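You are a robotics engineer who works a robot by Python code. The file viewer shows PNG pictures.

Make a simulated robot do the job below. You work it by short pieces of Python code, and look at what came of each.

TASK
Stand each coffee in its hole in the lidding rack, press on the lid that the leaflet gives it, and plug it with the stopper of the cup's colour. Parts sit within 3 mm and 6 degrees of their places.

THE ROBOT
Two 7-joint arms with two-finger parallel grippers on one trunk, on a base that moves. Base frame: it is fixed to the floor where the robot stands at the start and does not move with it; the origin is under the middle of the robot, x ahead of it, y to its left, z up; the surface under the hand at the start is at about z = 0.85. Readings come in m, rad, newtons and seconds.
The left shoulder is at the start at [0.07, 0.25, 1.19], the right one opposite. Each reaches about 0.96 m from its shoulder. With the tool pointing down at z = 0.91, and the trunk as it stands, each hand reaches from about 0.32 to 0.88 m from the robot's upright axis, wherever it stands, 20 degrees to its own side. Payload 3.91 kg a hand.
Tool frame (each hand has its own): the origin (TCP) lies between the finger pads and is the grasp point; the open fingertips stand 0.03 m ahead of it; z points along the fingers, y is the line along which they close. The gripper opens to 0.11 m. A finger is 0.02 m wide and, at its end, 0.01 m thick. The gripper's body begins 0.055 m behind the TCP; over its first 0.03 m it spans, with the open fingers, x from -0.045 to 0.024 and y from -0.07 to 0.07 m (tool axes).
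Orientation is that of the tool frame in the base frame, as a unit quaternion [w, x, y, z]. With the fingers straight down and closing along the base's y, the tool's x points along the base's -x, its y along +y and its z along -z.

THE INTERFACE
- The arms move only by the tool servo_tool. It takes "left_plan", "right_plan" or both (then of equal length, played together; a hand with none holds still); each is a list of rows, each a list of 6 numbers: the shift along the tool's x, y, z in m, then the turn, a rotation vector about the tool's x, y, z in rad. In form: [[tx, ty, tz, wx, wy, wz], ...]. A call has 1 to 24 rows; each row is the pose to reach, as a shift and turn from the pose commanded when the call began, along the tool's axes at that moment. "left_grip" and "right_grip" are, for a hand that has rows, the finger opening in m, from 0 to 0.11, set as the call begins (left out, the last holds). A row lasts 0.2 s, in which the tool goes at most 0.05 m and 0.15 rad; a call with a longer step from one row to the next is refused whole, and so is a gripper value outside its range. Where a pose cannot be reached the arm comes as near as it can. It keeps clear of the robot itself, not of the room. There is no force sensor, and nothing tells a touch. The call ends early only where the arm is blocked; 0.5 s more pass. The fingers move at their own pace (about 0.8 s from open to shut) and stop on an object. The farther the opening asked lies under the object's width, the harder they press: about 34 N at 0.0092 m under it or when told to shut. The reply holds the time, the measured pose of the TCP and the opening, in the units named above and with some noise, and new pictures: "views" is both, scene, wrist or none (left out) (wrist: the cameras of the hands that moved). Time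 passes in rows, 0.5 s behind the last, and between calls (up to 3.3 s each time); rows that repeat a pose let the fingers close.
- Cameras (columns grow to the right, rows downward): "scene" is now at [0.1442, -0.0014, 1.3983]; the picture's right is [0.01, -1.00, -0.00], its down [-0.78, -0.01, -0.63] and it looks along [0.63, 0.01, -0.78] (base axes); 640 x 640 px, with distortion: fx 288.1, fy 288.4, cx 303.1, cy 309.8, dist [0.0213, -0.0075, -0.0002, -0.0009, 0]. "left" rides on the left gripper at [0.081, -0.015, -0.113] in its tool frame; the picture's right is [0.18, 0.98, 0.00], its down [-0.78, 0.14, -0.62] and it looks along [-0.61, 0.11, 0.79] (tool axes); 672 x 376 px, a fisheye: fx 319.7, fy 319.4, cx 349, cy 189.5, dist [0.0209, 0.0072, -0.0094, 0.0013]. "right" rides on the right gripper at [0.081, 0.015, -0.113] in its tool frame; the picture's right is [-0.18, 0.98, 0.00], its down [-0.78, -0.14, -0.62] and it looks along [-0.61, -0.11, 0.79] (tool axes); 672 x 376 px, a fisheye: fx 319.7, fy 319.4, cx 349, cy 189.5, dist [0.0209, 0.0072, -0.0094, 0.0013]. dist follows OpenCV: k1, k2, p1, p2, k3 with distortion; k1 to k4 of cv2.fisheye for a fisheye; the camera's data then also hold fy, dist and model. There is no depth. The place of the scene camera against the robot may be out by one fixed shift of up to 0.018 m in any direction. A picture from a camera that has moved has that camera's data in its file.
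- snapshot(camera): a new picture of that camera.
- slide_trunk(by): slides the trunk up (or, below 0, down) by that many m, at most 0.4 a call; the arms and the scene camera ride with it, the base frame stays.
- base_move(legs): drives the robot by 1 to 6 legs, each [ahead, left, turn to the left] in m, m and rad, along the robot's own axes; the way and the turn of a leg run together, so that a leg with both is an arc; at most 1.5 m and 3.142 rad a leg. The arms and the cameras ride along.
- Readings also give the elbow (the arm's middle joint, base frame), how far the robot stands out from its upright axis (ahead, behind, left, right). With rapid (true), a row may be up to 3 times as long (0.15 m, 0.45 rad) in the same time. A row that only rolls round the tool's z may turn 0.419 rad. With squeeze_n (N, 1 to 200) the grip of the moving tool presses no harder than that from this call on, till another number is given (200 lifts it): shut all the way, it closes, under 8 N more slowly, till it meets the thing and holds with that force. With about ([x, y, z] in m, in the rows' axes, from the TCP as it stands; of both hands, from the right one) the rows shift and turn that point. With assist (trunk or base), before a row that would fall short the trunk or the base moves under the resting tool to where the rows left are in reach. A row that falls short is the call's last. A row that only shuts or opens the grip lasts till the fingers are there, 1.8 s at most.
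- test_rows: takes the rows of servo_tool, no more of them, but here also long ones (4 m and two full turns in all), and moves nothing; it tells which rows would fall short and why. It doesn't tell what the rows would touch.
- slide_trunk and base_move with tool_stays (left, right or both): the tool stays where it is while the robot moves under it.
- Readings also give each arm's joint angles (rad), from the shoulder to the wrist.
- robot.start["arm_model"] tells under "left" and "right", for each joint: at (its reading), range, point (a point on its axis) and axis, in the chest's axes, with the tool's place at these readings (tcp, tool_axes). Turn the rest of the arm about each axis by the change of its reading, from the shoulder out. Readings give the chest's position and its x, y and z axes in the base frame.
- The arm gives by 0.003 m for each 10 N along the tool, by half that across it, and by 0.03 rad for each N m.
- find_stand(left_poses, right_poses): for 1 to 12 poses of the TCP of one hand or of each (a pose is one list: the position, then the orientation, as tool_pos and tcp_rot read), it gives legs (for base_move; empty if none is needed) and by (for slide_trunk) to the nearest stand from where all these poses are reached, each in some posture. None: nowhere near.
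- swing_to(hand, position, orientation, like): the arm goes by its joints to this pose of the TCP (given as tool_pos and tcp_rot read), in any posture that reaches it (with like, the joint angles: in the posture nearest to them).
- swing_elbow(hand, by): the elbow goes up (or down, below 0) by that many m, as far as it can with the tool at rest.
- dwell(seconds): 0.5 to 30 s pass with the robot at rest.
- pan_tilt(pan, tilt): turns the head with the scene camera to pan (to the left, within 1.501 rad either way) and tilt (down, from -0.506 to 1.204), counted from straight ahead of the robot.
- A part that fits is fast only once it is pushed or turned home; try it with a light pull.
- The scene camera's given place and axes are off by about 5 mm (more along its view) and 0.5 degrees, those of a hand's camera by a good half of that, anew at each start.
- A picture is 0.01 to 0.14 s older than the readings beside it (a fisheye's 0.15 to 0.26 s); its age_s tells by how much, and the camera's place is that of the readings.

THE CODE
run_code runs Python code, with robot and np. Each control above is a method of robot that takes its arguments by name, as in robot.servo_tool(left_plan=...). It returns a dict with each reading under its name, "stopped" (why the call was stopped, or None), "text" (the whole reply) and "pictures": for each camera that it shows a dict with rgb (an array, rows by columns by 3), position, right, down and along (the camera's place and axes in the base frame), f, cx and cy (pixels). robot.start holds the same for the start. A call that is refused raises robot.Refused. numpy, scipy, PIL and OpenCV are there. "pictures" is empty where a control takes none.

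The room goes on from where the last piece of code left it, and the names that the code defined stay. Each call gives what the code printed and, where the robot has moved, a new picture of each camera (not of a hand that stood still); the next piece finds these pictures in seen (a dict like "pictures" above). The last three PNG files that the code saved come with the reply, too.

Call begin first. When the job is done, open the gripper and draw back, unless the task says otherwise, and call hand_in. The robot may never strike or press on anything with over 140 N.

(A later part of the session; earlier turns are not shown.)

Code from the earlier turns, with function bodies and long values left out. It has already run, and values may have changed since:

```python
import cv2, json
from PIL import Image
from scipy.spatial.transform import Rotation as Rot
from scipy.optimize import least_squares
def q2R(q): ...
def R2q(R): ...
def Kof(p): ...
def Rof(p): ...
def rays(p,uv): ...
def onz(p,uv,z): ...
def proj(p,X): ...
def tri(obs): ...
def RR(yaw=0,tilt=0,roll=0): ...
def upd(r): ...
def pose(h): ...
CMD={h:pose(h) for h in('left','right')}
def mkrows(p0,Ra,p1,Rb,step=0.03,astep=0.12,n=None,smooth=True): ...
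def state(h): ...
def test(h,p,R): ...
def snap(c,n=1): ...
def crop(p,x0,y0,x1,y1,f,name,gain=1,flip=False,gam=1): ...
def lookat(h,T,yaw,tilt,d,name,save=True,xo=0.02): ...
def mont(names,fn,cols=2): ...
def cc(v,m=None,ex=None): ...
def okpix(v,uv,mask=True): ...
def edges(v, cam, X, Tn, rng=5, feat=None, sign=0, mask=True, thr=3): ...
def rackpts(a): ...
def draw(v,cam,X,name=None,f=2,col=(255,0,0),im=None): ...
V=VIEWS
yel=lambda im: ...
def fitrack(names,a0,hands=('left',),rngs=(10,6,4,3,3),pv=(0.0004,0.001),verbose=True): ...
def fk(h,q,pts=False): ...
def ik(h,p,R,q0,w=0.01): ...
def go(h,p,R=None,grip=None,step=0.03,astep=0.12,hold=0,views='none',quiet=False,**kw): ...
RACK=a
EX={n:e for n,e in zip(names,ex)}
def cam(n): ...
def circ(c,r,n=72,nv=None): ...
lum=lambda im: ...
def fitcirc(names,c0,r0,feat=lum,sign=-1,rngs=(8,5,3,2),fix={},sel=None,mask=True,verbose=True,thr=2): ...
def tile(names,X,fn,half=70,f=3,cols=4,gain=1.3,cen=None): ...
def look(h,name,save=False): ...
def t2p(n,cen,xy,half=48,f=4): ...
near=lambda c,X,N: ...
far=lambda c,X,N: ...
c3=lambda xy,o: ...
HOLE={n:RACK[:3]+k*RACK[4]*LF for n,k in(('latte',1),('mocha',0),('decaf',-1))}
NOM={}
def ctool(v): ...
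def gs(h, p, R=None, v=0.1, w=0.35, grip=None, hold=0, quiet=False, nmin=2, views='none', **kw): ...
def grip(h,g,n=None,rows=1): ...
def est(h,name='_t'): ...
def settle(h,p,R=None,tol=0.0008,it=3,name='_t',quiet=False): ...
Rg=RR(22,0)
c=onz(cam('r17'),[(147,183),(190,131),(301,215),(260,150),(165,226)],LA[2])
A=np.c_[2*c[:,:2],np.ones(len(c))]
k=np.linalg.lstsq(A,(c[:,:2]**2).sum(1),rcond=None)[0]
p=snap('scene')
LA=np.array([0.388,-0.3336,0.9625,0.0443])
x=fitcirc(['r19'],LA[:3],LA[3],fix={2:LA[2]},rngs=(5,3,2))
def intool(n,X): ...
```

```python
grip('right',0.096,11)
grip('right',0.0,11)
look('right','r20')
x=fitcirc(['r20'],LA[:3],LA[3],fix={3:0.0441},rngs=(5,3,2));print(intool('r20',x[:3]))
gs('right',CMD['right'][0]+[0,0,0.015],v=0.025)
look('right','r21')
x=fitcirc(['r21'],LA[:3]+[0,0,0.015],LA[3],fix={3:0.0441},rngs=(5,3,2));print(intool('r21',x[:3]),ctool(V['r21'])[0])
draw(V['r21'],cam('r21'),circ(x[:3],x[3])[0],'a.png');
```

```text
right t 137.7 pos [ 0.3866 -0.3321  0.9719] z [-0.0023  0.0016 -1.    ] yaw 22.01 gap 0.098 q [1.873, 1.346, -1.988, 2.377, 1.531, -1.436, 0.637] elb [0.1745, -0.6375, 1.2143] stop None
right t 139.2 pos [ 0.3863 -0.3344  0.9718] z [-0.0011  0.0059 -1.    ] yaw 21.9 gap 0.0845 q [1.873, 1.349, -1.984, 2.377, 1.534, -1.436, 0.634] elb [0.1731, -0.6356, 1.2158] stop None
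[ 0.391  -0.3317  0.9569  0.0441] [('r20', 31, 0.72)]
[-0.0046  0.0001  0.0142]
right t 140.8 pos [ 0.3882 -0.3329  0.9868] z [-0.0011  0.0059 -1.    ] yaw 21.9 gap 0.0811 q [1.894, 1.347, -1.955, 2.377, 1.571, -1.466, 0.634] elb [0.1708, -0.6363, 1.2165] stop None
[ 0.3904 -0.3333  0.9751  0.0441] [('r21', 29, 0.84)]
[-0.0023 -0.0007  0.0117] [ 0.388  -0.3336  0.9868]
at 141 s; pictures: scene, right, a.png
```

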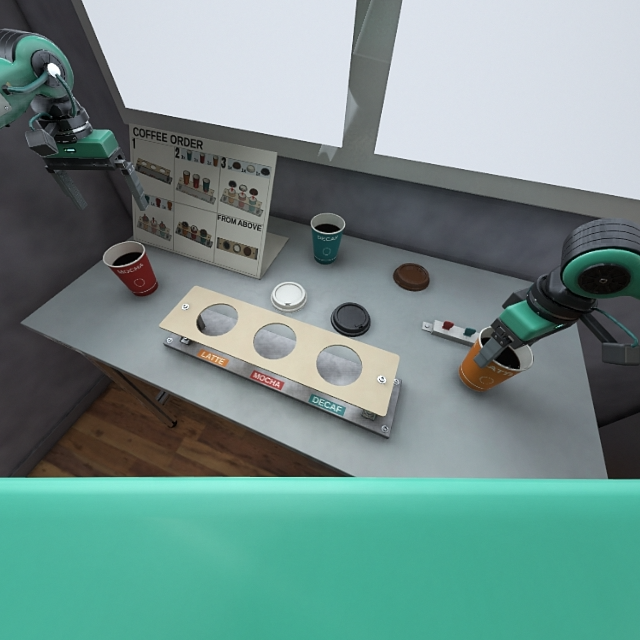

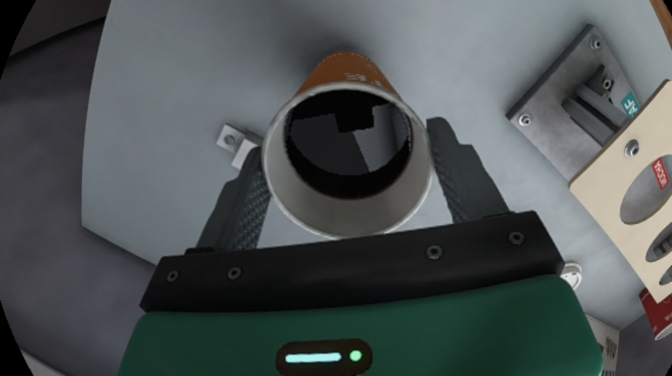

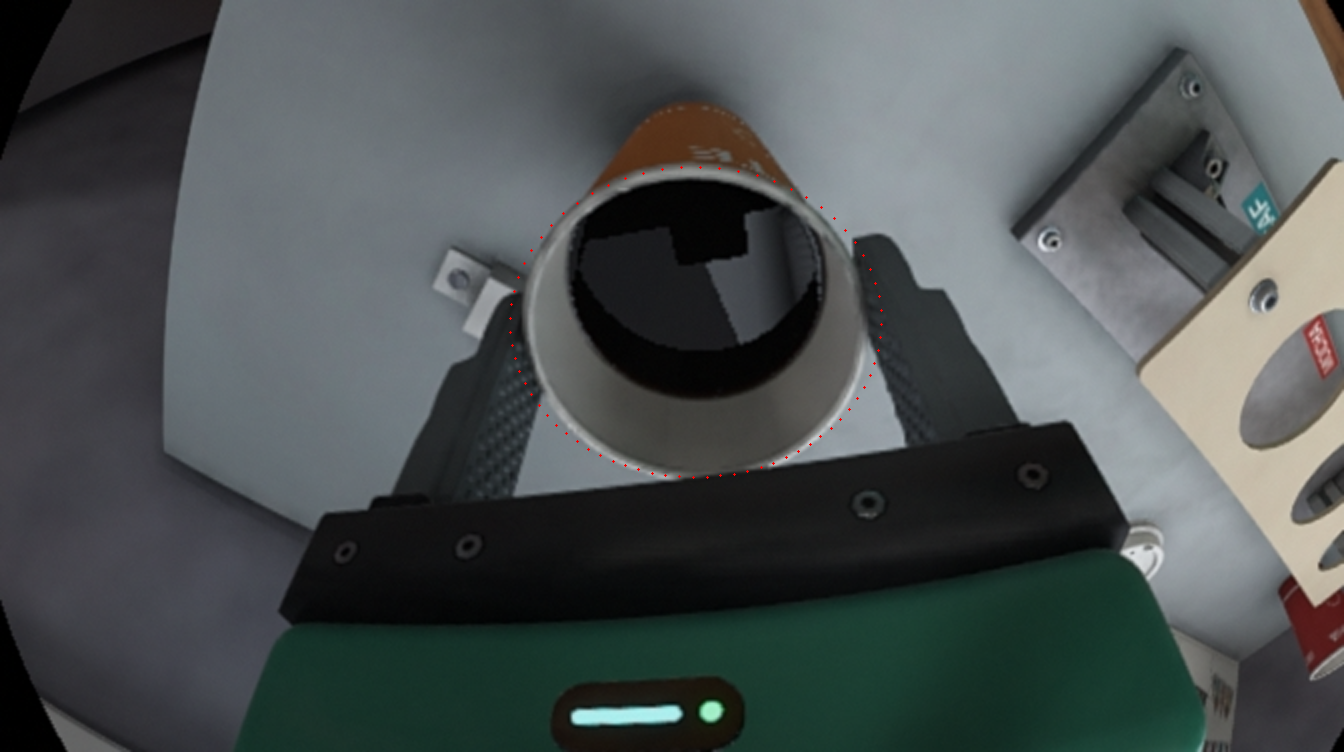

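```python
gs('right',CMD['right'][0]+[0,0,-0.011],v=0.025)
grip('right',0.0,7,rows=4)
look('right','r22');state('right')
upd(robot.dwell(seconds=1.5));look('right','r23');state('right')
Image.fromarray(np.hstack([crop(V[n],230,30,470,250,2,None,1.3) for n in('r19','r22','r23')])).save('a.png')
```

```text
right t 142.2 pos [ 0.3871 -0.3336  0.9782] z [-0.0031  0.0055 -1.    ] yaw 21.9 gap 0.0806 q [1.873, 1.349, -1.965, 2.375, 1.548, -1.45, 0.634] elb [0.1757, -0.6404, 1.2132] stop None
right t 143.1 pos [ 0.3872 -0.3338  0.9777] z [-0.0011  0.0059 -1.    ] yaw 21.9 gap 0.0806 q [1.871, 1.349, -1.965, 2.375, 1.546, -1.449, 0.632] elb [0.1729, -0.6377, 1.2105] stop None
right t 143.6 pos [ 0.3871 -0.3338  0.9777] z [-0.0011  0.0059 -1.    ] yaw 21.9 gap 0.0806 q [1.871, 1.349, -1.965, 2.375, 1.546, -1.449, 0.632] elb [0.1729, -0.6377, 1.2105] stop None
right t 145.6 pos [ 0.3871 -0.3338  0.9777] z [-0.0011  0.0059 -1.    ] yaw 21.9 gap 0.0806 q [1.871, 1.349, -1.965, 2.375, 1.546, -1.449, 0.632] elb [0.1729, -0.6377, 1.2105] stop None
at 146 s; pictures: scene, right, a.png
```

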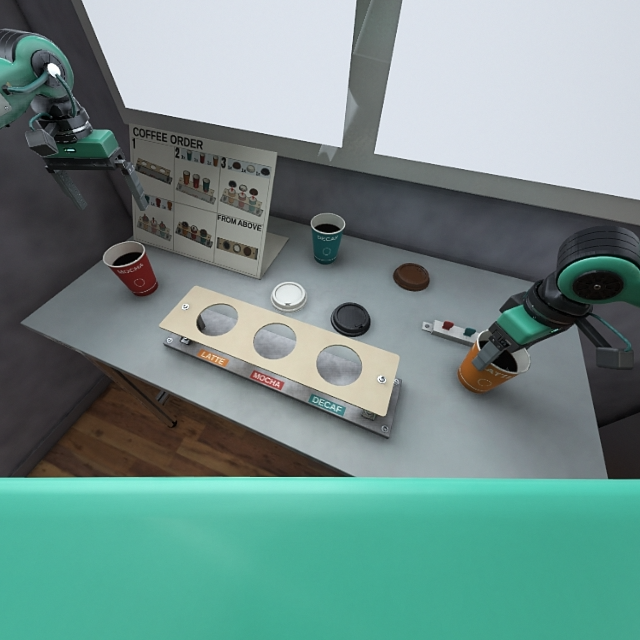

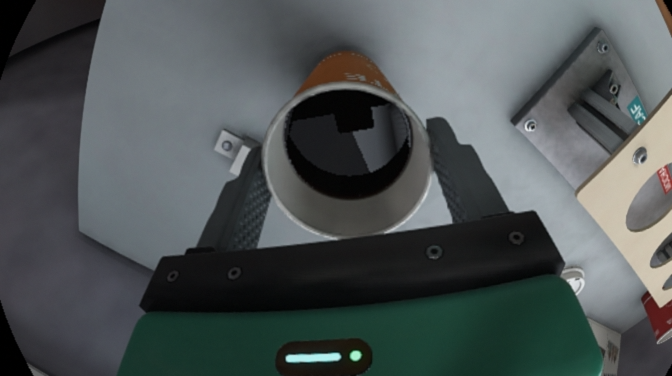

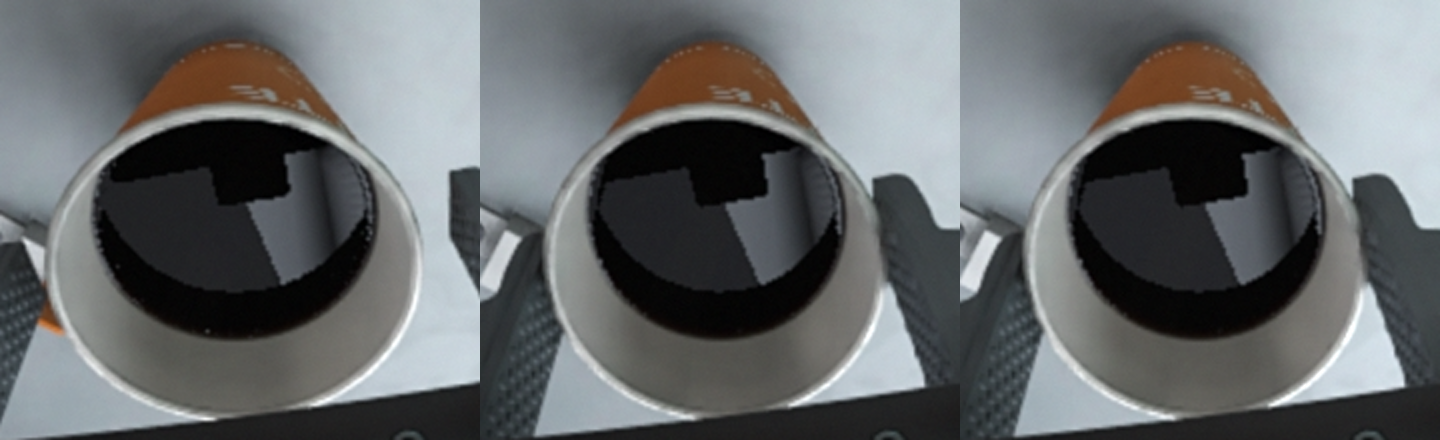

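```python
gs('right',CMD['right'][0]+[0,0,-0.005],v=0.02)
grip('right',0.10,7,rows=1)
upd(robot.dwell(seconds=0.7));look('right','r24');state('right')
x=fitcirc(['r24'],LA[:3],LA[3],fix={2:LA[2]},rngs=(5,3,2));print(intool('r24',x[:3]))
Image.fromarray(np.hstack([crop(V[n],230,30,470,250,3,None,1.3) for n in('r19','r24')])).save('a.png')
```

```text
right t 146.3 pos [ 0.3854 -0.3337  0.972 ] z [-0.0011  0.0059 -1.    ] yaw 21.9 gap 0.0806 q [1.861, 1.349, -1.97, 2.379, 1.532, -1.438, 0.637] elb [0.1743, -0.6335, 1.2078] stop None
right t 146.9 pos [ 0.3855 -0.3336  0.972 ] z [-0.0011  0.0059 -1.    ] yaw 21.9 gap 0.1005 q [1.859, 1.349, -1.969, 2.377, 1.534, -1.438, 0.635] elb [0.1743, -0.6335, 1.2078] stop None
right t 148.1 pos [ 0.3855 -0.3336  0.9719] z [-0.0035  0.0075 -1.    ] yaw 21.9 gap 0.1005 q [1.859, 1.349, -1.969, 2.377, 1.534, -1.438, 0.635] elb [0.1743, -0.6335, 1.2078] stop None
[ 0.3888 -0.3335  0.9625  0.0433] [('r24', 37, 0.74)]
[-0.0008 -0.001   0.009 ]
at 148 s; pictures: scene, right, a.png
```

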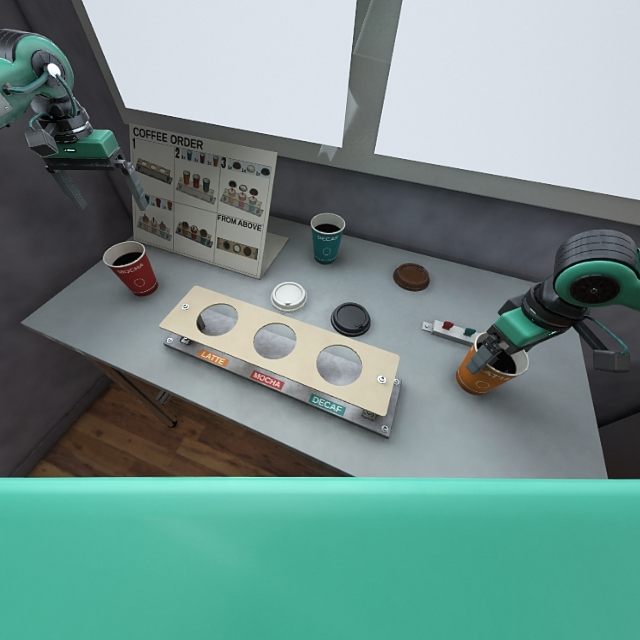

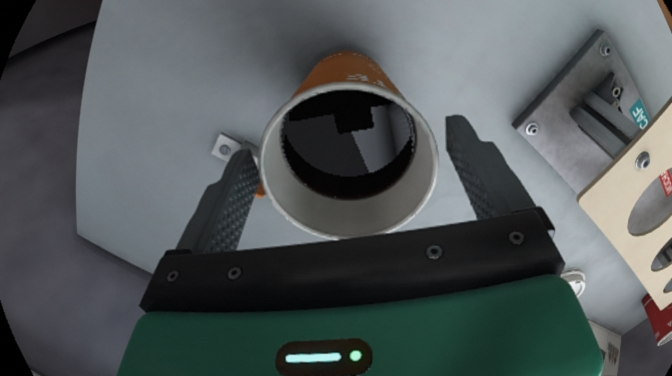

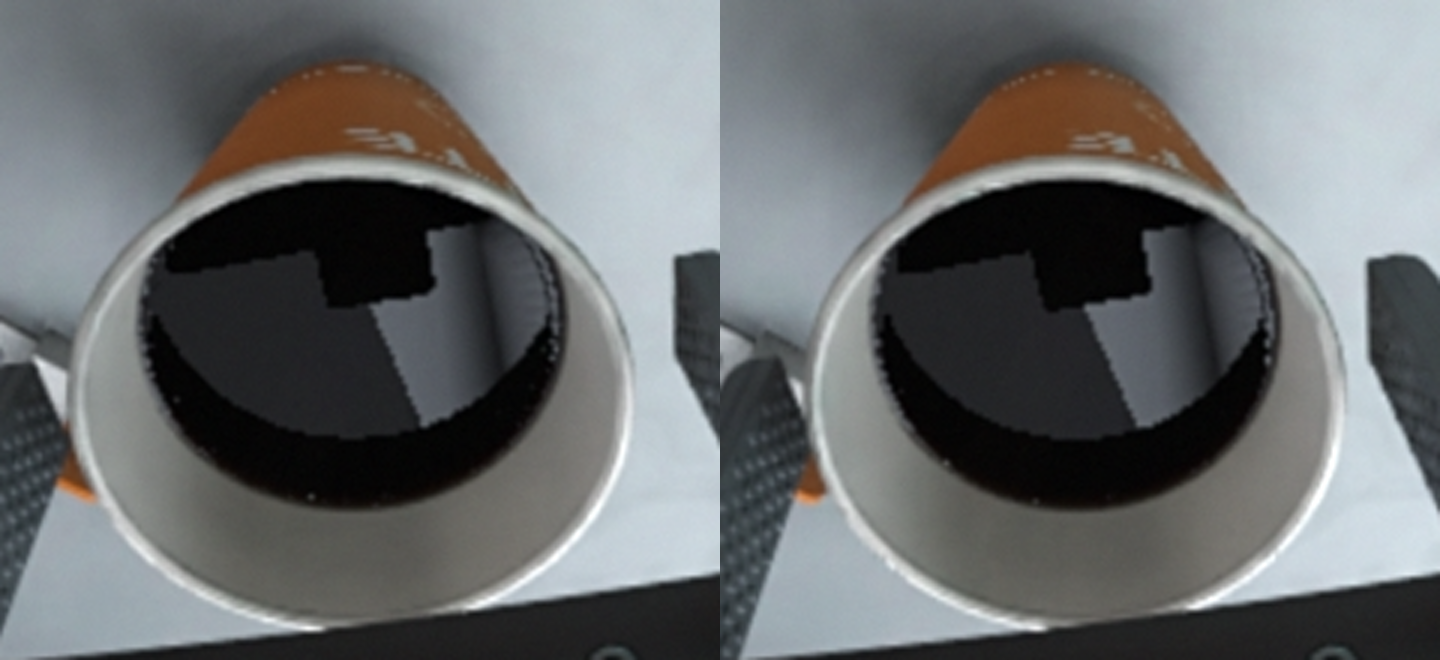

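```python
def rimw(n,c,z,r=0.043):
    # radial profile of rim edge in tool axes at known height
    v=V[n];cm=cam(n);X,N=circ([c[0],c[1],z],r,72)
    I,u,nn=edges(v,cm,X,N,8,lum,-1,False,2)
    P=onz(cm,u,z); p,R=ctool(v); Q=(P-[c[0],c[1],z])@R
    def f(k): return (np.sqrt(((Q[:,0]-k[0])/k[2])**2+((Q[:,1]-k[1])/k[3])**2)-1)*.044
    so=least_squares(f,[0,0,.044,.044],loss='cauchy',f_scale=0.0003,x_scale=1e-3)
    return (so.x*[1,1,2,2]*1000).round(1)
upd(robot.dwell(seconds=4));look('right','r25')
upd(robot.dwell(seconds=10));look('right','r26')
for n in('r19','r20','r23','r24','r25','r26'): print(n,rimw(n,LA,LA[2]+(0.005 if n=='r23' else 0)))
Image.fromarray(np.hstack([crop(V[n],230,30,470,250,3,None,1.3) for n in('r19','r26')])).save('a.png')
```

```text
r19 [-0.7 -0.3 88.7 87.2]
r20 [-0.1 -0.4 89.1 80.3]
r23 [-0.7 -0.4 89.4 78.8]
r24 [-1.6  0.2 89.3 82.9]
r25 [-1.5  0.2 89.3 83. ]
r26 [-1.6  0.2 89.3 83. ]
at 163 s; pictures: scene, a.png
```

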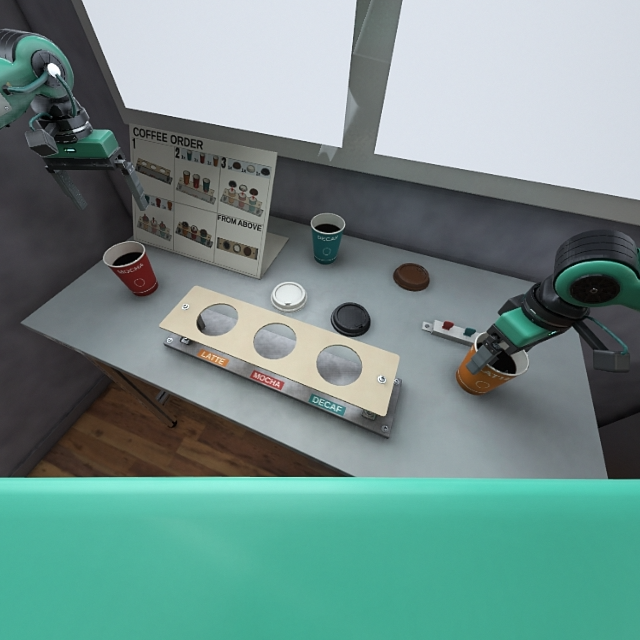

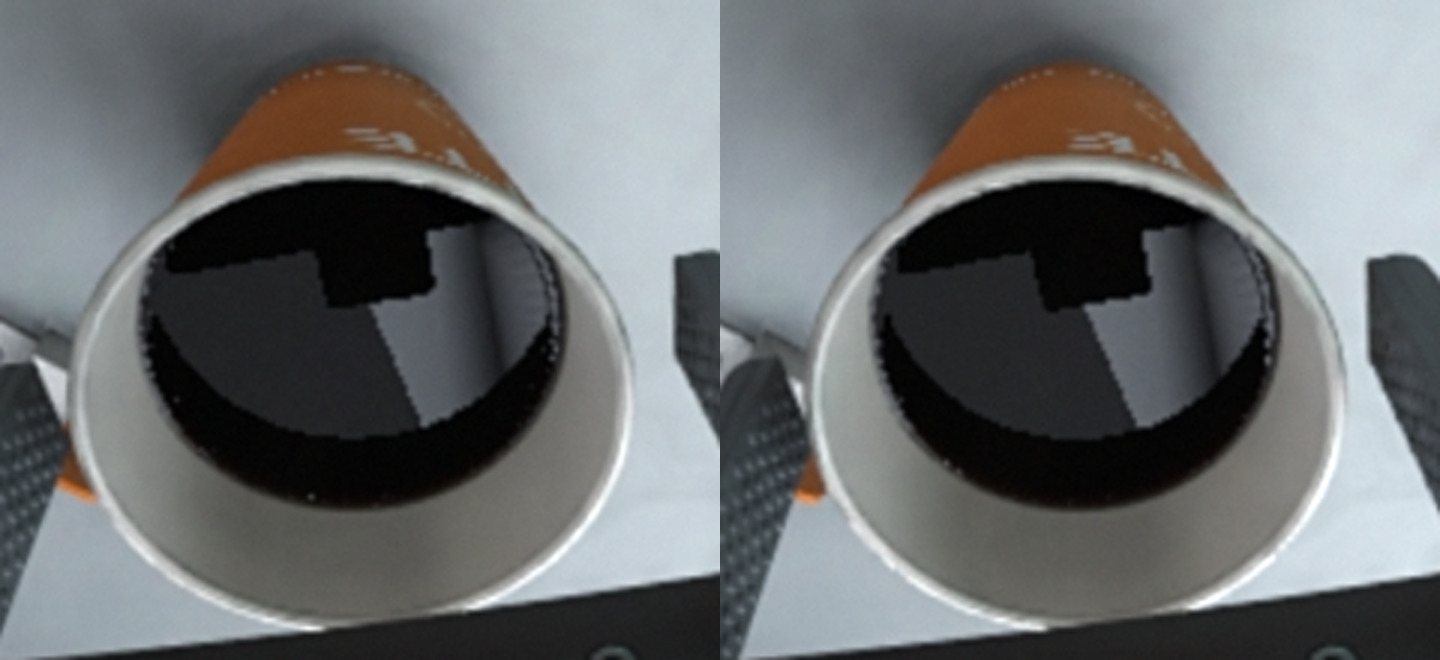

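```python
grip('right',0.090,5)
grip('right',0.081,5,rows=6)
upd(robot.dwell(seconds=1.0));look('right','r27');state('right')
print(rimw('r27',LA,LA[2]))
gs('right',CMD['right'][0]+[0,0,0.010],v=0.02)
upd(robot.dwell(seconds=1.0));look('right','r28');state('right')
dz=ctool(V['r28'])[0][2]-ctool(V['r27'])[0][2];print(dz,rimw('r28',LA,LA[2]+dz))
Image.fromarray(np.hstack([crop(V[n],230,30,470,250,3,None,1.3) for n in('r27','r28')])).save('a.png')
```

```text
right t 164.0 pos [ 0.3856 -0.3339  0.9721] z [-0.0054  0.0071 -1.    ] yaw 21.9 gap 0.0903 q [1.859, 1.349, -1.969, 2.375, 1.536, -1.44, 0.634] elb [0.1743, -0.6335, 1.2078] stop None
right t 165.7 pos [ 0.3855 -0.3333  0.9715] z [-0.0015  0.0079 -1.    ] yaw 21.9 gap 0.0834 q [1.857, 1.349, -1.969, 2.379, 1.531, -1.436, 0.637] elb [0.1743, -0.6335, 1.2078] stop None
right t 167.2 pos [ 0.3855 -0.3333  0.9715] z [-0.0015  0.0079 -1.    ] yaw 21.9 gap 0.0834 q [1.857, 1.349, -1.969, 2.379, 1.531, -1.436, 0.637] elb [0.1743, -0.6335, 1.2078] stop None
[-2.5  0.7 90.6 82.8]
right t 168.2 pos [ 0.3852 -0.3335  0.9817] z [-0.0015  0.0079 -1.    ] yaw 21.9 gap 0.0835 q [1.873, 1.356, -1.95, 2.381, 1.559, -1.459, 0.63] elb [0.1734, -0.6369, 1.2122] stop None
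right t 169.8 pos [ 0.3851 -0.3336  0.9818] z [-0.0019  0.0098 -1.    ] yaw 21.9 gap 0.0835 q [1.873, 1.358, -1.95, 2.381, 1.559, -1.459, 0.63] elb [0.1734, -0.6369, 1.2122] stop None
0.00735429900586837 [ 1.9  0.8 88.4 83.2]
at 170 s; pictures: scene, right, a.png
```

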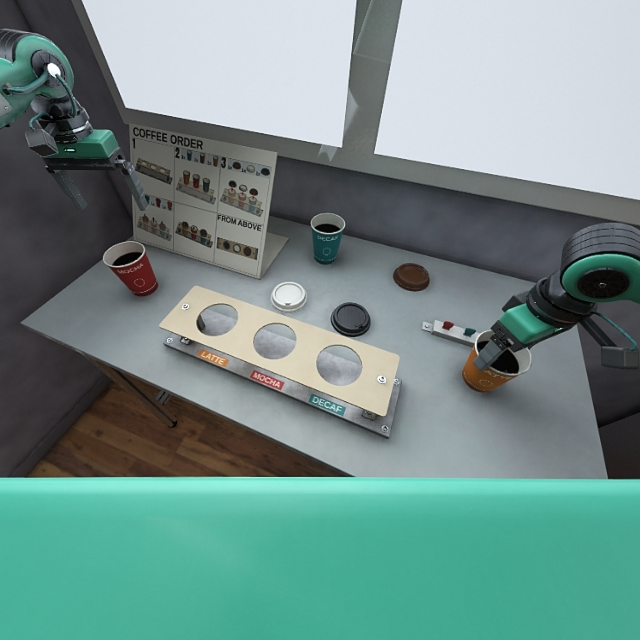

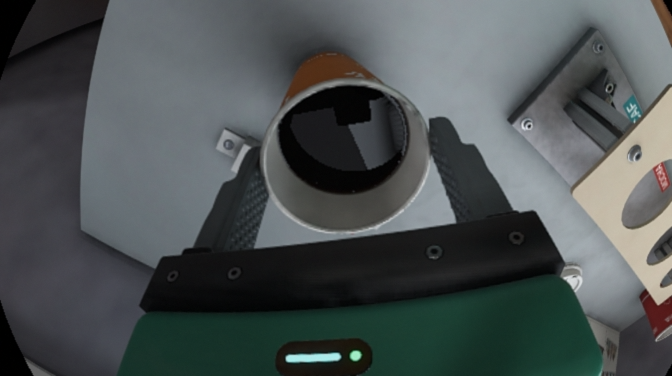

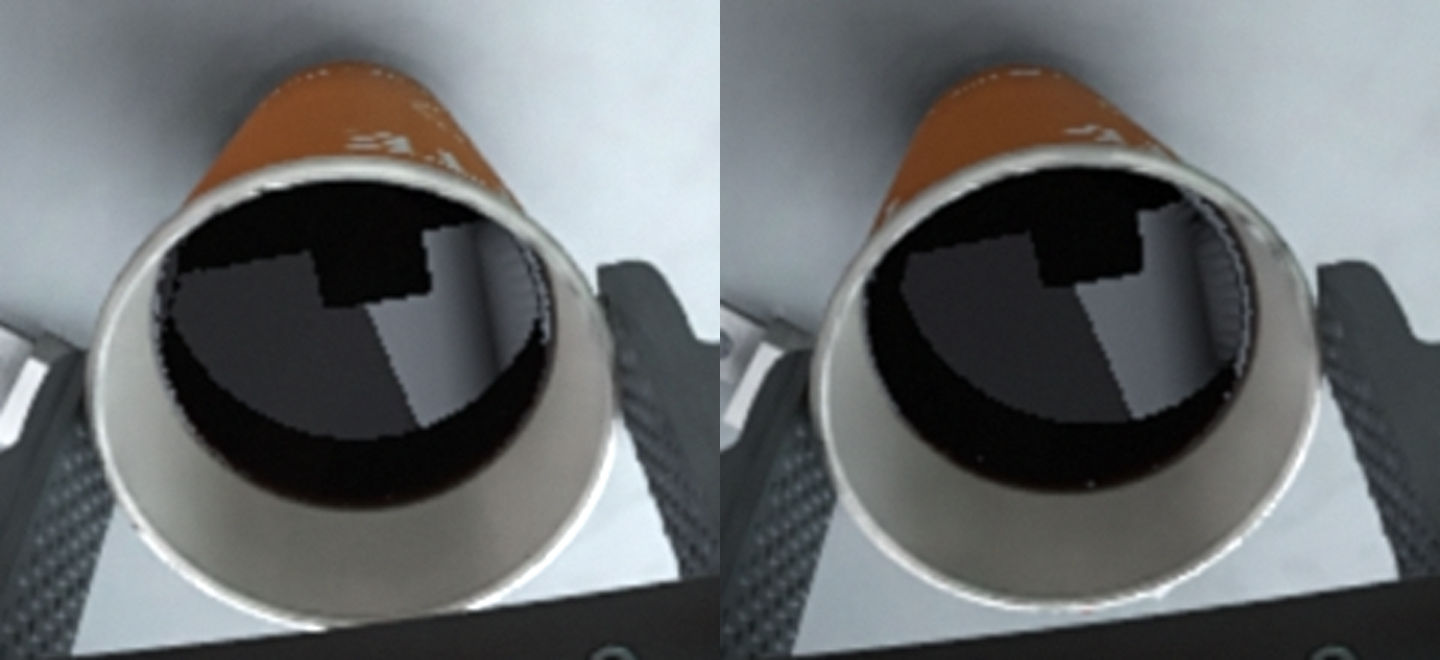

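```python
gs('right',CMD['right'][0]+[0,0,-0.009],v=0.012)
look('right','r29')
grip('right',0.088,5,rows=3)
grip('right',0.098,5,rows=3)
upd(robot.dwell(seconds=1.0));look('right','r30');state('right')
print(rimw('r30',LA,LA[2]))
Image.fromarray(np.hstack([crop(V[n],230,30,470,250,2,None,1.3) for n in('r26','r29','r30')])).save('a.png')
```

```text
right t 170.8 pos [ 0.3877 -0.3337  0.9747] z [ 0.0004  0.0082 -1.    ] yaw 21.9 gap 0.0832 q [1.854, 1.354, -1.957, 2.375, 1.536, -1.443, 0.628] elb [0.1716, -0.637, 1.2101] stop None
right t 172.3 pos [ 0.3866 -0.3336  0.9733] z [ 0.  0. -1.] yaw 21.9 gap 0.0884 q [1.852, 1.351, -1.96, 2.381, 1.527, -1.447, 0.639] elb [0.1717, -0.6341, 1.2087] stop None
right t 173.3 pos [ 0.3867 -0.3338  0.9735] z [-0.002  -0.0004 -1.    ] yaw 21.9 gap 0.0987 q [1.852, 1.351, -1.96, 2.379, 1.529, -1.449, 0.637] elb [0.1717, -0.6341, 1.2087] stop None
right t 174.9 pos [ 0.3867 -0.3338  0.9735] z [-0.002  -0.0004 -1.    ] yaw 21.9 gap 0.0987 q [1.852, 1.351, -1.96, 2.379, 1.529, -1.449, 0.637] elb [0.1717, -0.6341, 1.2087] stop None
[-0.3 -0.1 84.5 91.1]
at 175 s; pictures: scene, right, a.png
```

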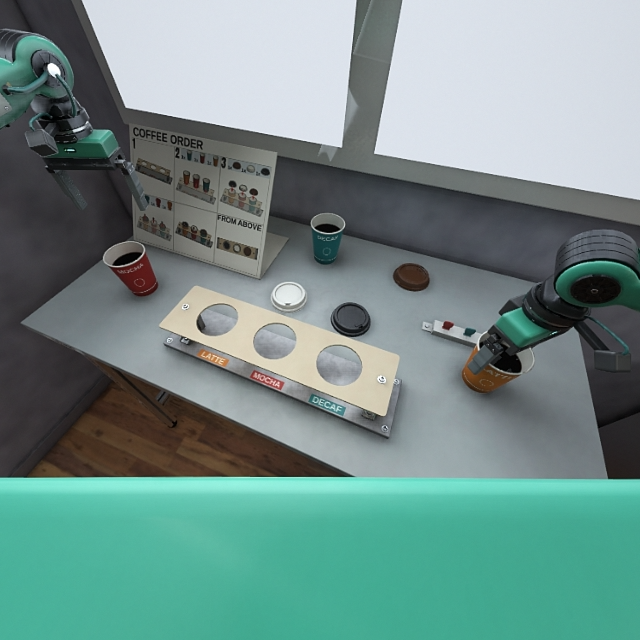

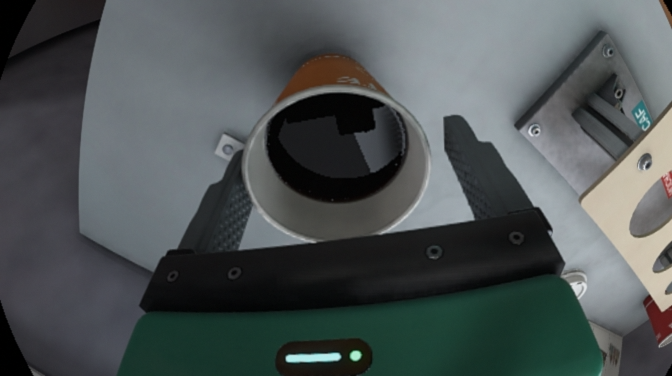

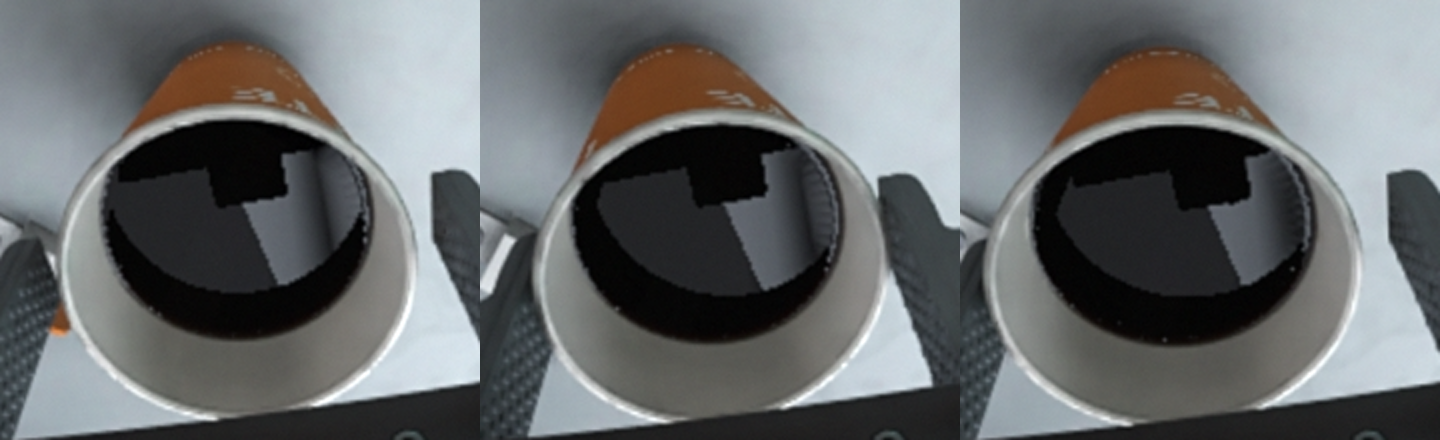

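```python
grip('right',0.11,5,rows=3)
upd(robot.dwell(seconds=1.0));look('right','r31')
print(rimw('r31',LA,LA[2]))
gs('right',CMD['right'][0]+[0,0,0.05],v=0.04)
look('right','r32')
print(rimw('r32',LA,LA[2]))
Image.fromarray(np.hstack([crop(V[n],230,30,470,250,2,None,1.3) for n in('r30','r31','r32')])).save('a.png')
```

```text
right t 175.9 pos [ 0.3867 -0.3331  0.9737] z [-0.002  -0.0004 -1.    ] yaw 21.9 gap 0.1101 q [1.852, 1.349, -1.958, 2.379, 1.529, -1.449, 0.639] elb [0.172, -0.6361, 1.2086] stop None
[ 0.2 -6.8 87.8 77.9]
right t 179.2 pos [ 0.3854 -0.3341  1.0221] z [-0.002  -0.0004 -1.    ] yaw 21.9 gap 0.1095 q [1.97, 1.354, -1.915, 2.382, 1.662, -1.543, 0.63] elb [0.1675, -0.638, 1.223] stop None
[ 0.3 -3.4 89.4 70.7]
at 180 s; pictures: scene, right, a.png
```

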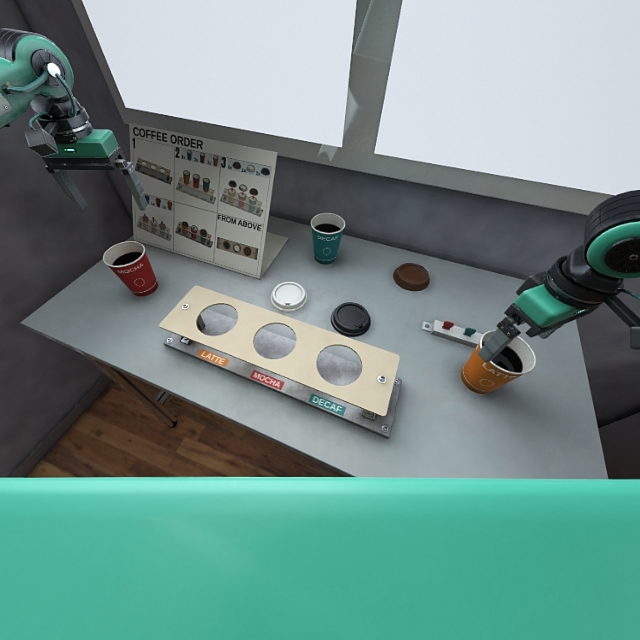

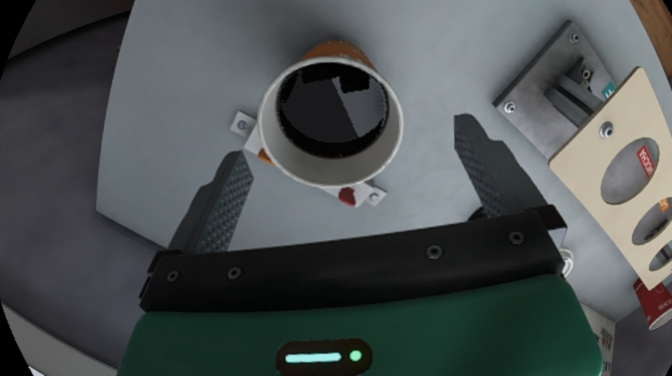

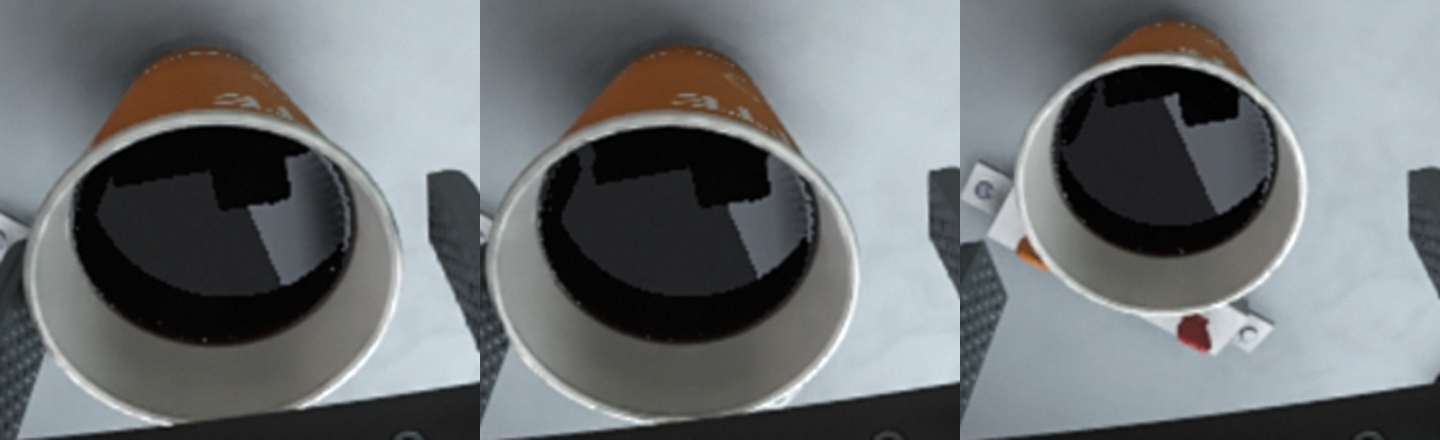

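```python
c0=onz(cam('r32'),[(331,124)],LA[2])[0]
x=fitcirc(['r32'],c0,.0443,fix={2:LA[2]},rngs=(6,3,2));print(rimw('r32',x,LA[2],.044),rimw('r31',x,LA[2],.044),rimw('r18',LA,LA[2],.044))
LA[:2]=x[:2]
Image.fromarray(np.hstack([tile(['r32','r31'],circ(x[:3],x[3])[0],None,half=110,f=3)])).save('a.png')
```

```text
[ 0.39   -0.3444  0.9625  0.0442] [('r32', 71, 0.23)]
[-0.  -0.  88.9 88.3] [-2.7 -0.1 90.1 89.5] [-0.3  0.9 89.2 87.8]
at 180 s; pictures: a.png
```

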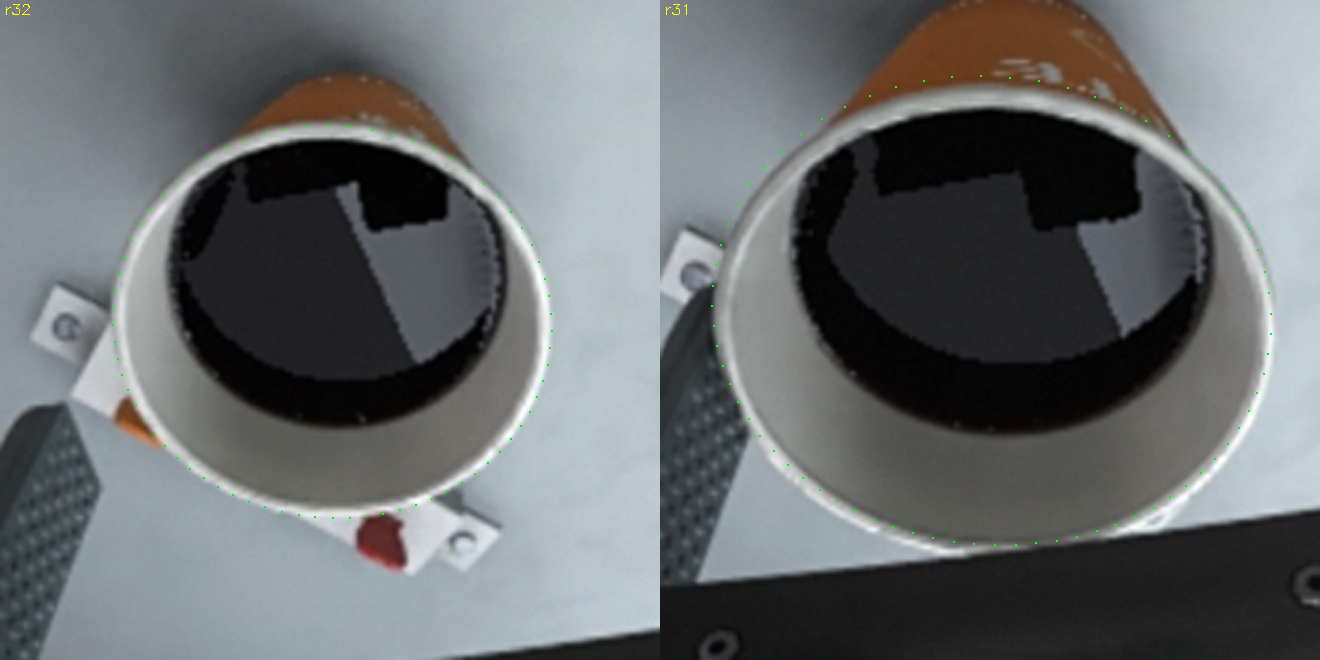

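```python
gs('right',CMD['right'][0]+np.r_[LA[:2]-ctool(V['r32'])[0][:2],-0.015],v=0.05)
settle('right',[LA[0],LA[1],1.005],Rg,it=1,tol=0.0012,name='r33')
x=fitcirc(['r33'],LA[:3],.0443,fix={2:LA[2]},rngs=(6,3,2)); e=intool('r33',x[:3]); print(e)
assert np.hypot(e[0],e[1])<0.003
gs('right',CMD['right'][0]+[0,0,-0.034],v=0.05)
look('right','r34');x=fitcirc(['r34'],LA[:3],.0443,fix={2:LA[2]},rngs=(6,3,2)); e=intool('r34',x[:3]); print(e)
assert np.hypot(e[0],e[1])<0.003
grip('right',0.096,9)
grip('right',0.070,9,rows=8)
look('right','r35')
gs('right',CMD['right'][0]+[0,0,0.010],v=0.02)
upd(robot.dwell(seconds=2.0));look('right','r36');state('right')
Image.fromarray(np.hstack([crop(V[n],230,30,470,250,2,None,1.3) for n in('r34','r35','r36')])).save('a.png')
```

```text
right t 180.6 pos [ 0.3922 -0.3443  1.0096] z [-0.002  -0.0004 -1.    ] yaw 21.9 gap 0.1095 q [1.941, 1.372, -1.929, 2.358, 1.625, -1.524, 0.59] elb [0.1625, -0.6402, 1.2194] stop None
settled right [ 0.3896 -0.346   1.0041] err mm [0.3 1.7 0.9] rot [ 0.05  0.16 -0.03] gap 0.1095
[ 0.3907 -0.3444  0.9625  0.0443] [('r33', 67, 0.32)]
[-0.0017  0.0012  0.0415]
right t 183.4 pos [ 0.391  -0.3455  0.9695] z [-0.002  -0.0004 -1.    ] yaw 21.9 gap 0.1095 q [1.854, 1.372, -1.969, 2.358, 1.525, -1.449, 0.595] elb [0.1648, -0.6392, 1.2085] stop None
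[ 0.3901 -0.3436  0.9625  0.0442] [('r34', 50, 0.4)]
[-0.0015  0.0012  0.0073]
right t 185.1 pos [ 0.391  -0.345   0.9697] z [ 0.002   0.0004 -1.    ] yaw 22.37 gap 0.0975 q [1.852, 1.374, -1.965, 2.36, 1.522, -1.445, 0.59] elb [0.167, -0.6389, 1.2073] stop None
right t 187.4 pos [ 0.3915 -0.3451  0.9696] z [ 0.002   0.0004 -1.    ] yaw 22.37 gap 0.083 q [1.85, 1.374, -1.963, 2.36, 1.52, -1.445, 0.59] elb [0.167, -0.6389, 1.2073] stop None
right t 189.0 pos [ 0.3904 -0.3443  0.9803] z [ 0.002   0.0004 -1.    ] yaw 22.37 gap 0.0829 q [1.841, 1.379, -1.937, 2.367, 1.531, -1.459, 0.592] elb [0.1651, -0.6392, 1.2115] stop None
right t 191.5 pos [ 0.3903 -0.3444  0.9804] z [ 0.002   0.0004 -1.    ] yaw 22.37 gap 0.0829 q [1.841, 1.379, -1.937, 2.367, 1.529, -1.459, 0.592] elb [0.1651, -0.6392, 1.2115] stop None
at 191 s; pictures: scene, right, a.png
```

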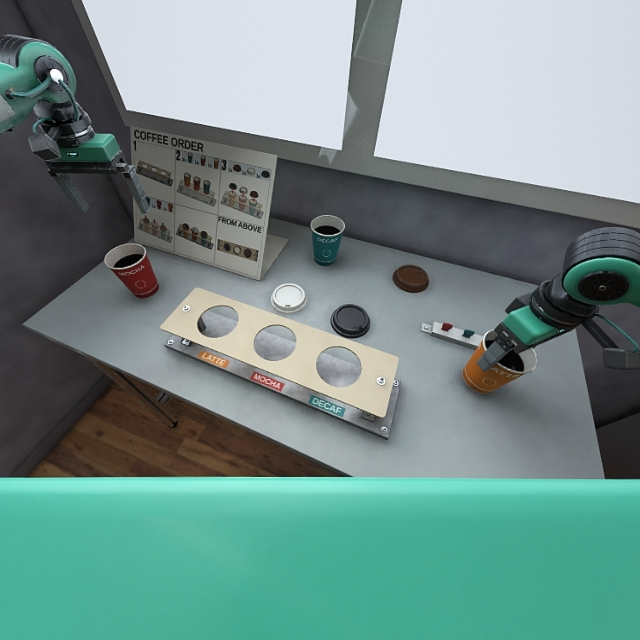

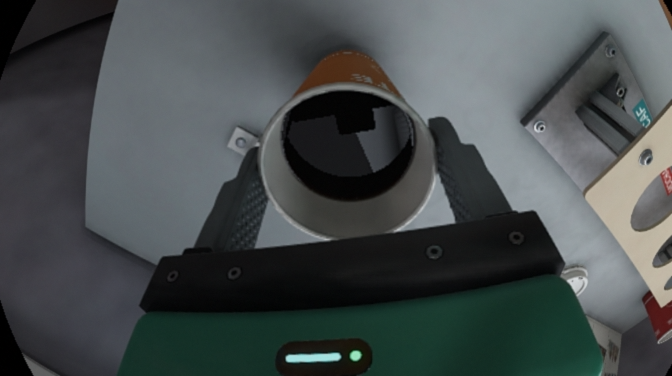

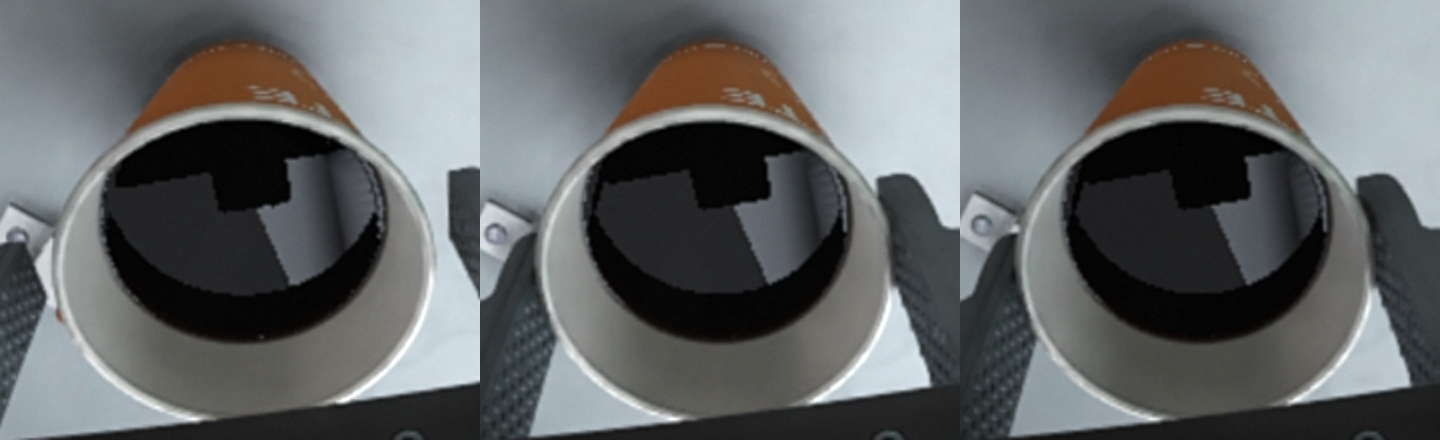

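```python
gs('right',[CMD['right'][0][0],CMD['right'][0][1],1.09],v=0.06)
look('right','r37')
H=HOLE['latte']
t=test('right',[H[0],H[1],1.09],Rg)
assert 'every row' in t['text']
gs('right',[H[0],H[1],1.09],Rg,v=0.12)
settle('right',[H[0],H[1],1.08],Rg,it=1,tol=0.0012,name='r38')
Image.fromarray(np.hstack([crop(V[n],230,30,470,250,2,None,1.3) for n in('r36','r37','r38')])).save('a.png')
```

```text
right t 193.8 pos [ 0.3899 -0.3456  1.0907] z [ 0.002   0.0004 -1.    ] yaw 22.37 gap 0.0829 q [1.997, 1.367, -1.737, 2.332, 1.803, -1.688, 0.585] elb [0.1628, -0.6362, 1.2345] stop None
every row is in reach
right t 200.0 pos [0.4763 0.1813 1.0912] z [ 0.0024 -0.0016 -1.    ] yaw 22.37 gap 0.0829 q [1.897, -0.105, -1.686, 1.491, 1.902, -1.452, 1.168] elb [0.4485, -0.1885, 1.3188] stop None
settled right [0.4755 0.1844 1.0796] err mm [ 0.6 -2.   0.4] rot [-0.   -0.09 -0.09] gap 0.0829
at 202 s; pictures: scene, right, a.png
```

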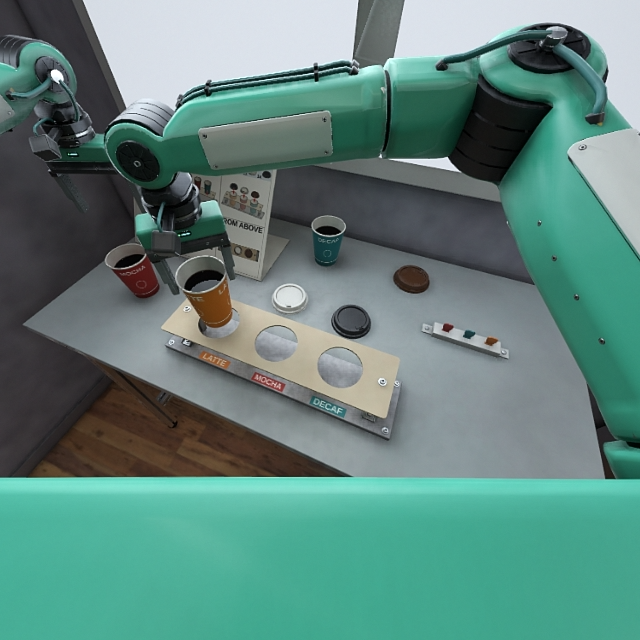

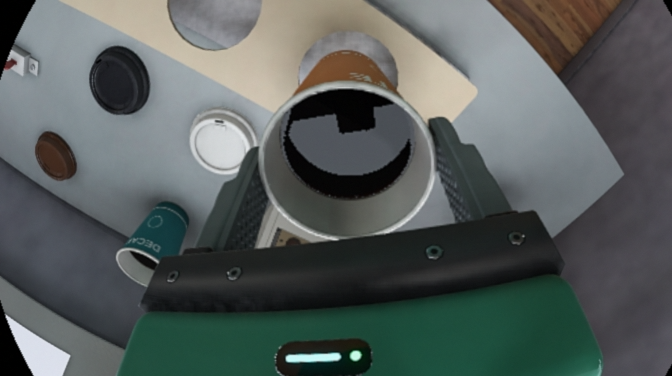

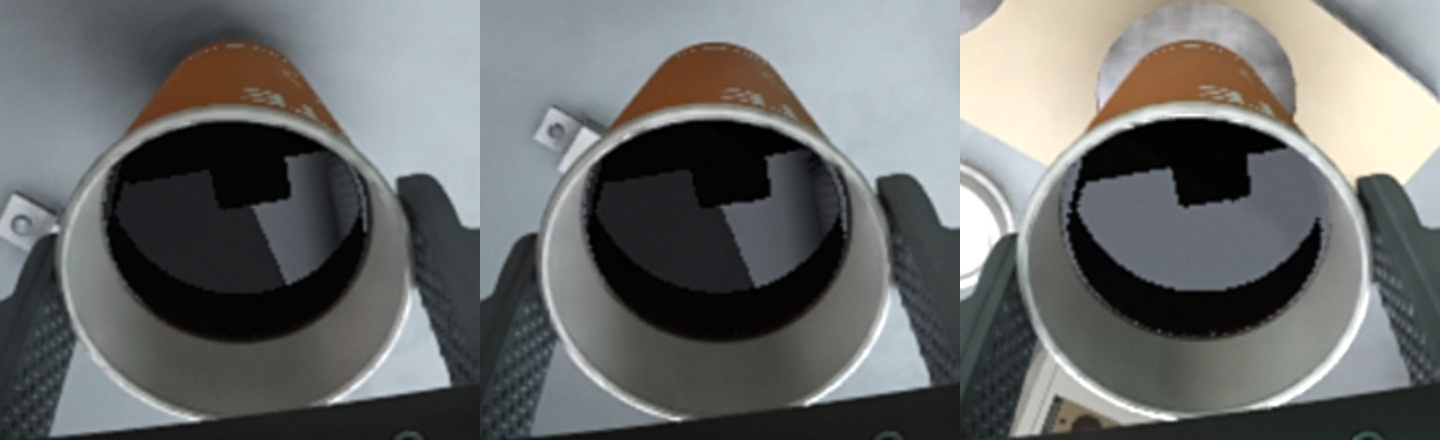

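```python
def rackfix(n,occ=None,verbose=True,rngs=(7,4,2.5),pv=(0.0015,0.002)):
    v=V[n]; X,N=rackpts(RACK); ex=np.zeros(6)
    for rng in rngs:
        c=cc(v,None,ex); I,u,nn=edges(v,c,X,N,rng,feat=yel,sign=-1)
        if occ is not None:
            k=np.array([cv2.pointPolygonTest(cv2.convexHull(np.float32(o)),(float(p[0]),float(p[1])),True)<-4 for o in occ for p in u]).reshape(len(occ),-1).all(0) if len(u) else []
            I,u,nn=I[k],u[k],nn[k]
        def res(e): return np.r_[((proj(cc(v,None,e),X[I])-u)*nn).sum(1)/0.5,e/np.r_[[pv[0]]*3,[pv[1]]*3]]
        so=least_squares(res,ex,loss='cauchy',f_scale=1.5 if rng<5 else 4,x_scale=1e-3); ex=so.x
    EX[n]=ex
    if verbose: print('rackfix',n,len(I),round(float(np.median(np.abs(so.fun[:-6])))*.5,2),(ex[:3]*1000).round(1),np.degrees(ex[3:]).round(2))
    return ex
def ctool(v):
    t,Rm=NOM[v['h']]; U,_,Vt=np.linalg.svd(Rof(v)); R=U@Vt@Rm.T; pos=v['position']
    for n,w in V.items():
        if w is v and n in EX: pos=pos+EX[n][:3]; R=Rot.from_rotvec(EX[n][3:]).as_matrix()@R
    return pos-R@t,R
def cupocc(n,rim=None):
    p,R=ctool(V[n]); c=p+[0,0,-0.008] if rim is None else np.array(rim)
    return proj(cam(n),np.vstack([circ(c,0.046)[0],circ(c-[0,0,0.113],0.031)[0]]))
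rackfix('r38',[cupocc('r38')]); p,R=ctool(V['r38']); print(p-H)
CUPOFF=np.array([-0.0012,0,0.007])
d=H-(p+R@CUPOFF); d[2]=1.01-p[2]
gs('right',CMD['right'][0]+d,v=0.04)
look('right','r39');rackfix('r39',[cupocc('r39')]); p,R=ctool(V['r39']); print(p+R@CUPOFF-H,p)
draw(V['r39'],cam('r39'),rackpts(RACK)[0],'a.png');
```

```text
rackfix r38 84 0.14 [ 0.8 -0.7  0.3] [ 0.03  0.02 -0.12]
[-0.      0.001   0.1415]
right t 204.0 pos [0.4736 0.1812 1.0095] z [ 0.0004 -0.002  -1.    ] yaw 21.79 gap 0.0829 q [1.794, -0.119, -1.78, 1.522, 1.803, -1.351, 1.211] elb [0.4552, -0.181, 1.2812] stop None
rackfix r39 68 0.19 [ 1.7 -1.7 -0.1] [ 0.26 -0.04  0.06]
[-0.0006 -0.0013  0.0641] [0.4743 0.1806 1.0093]
at 204 s; pictures: scene, right, a.png
```

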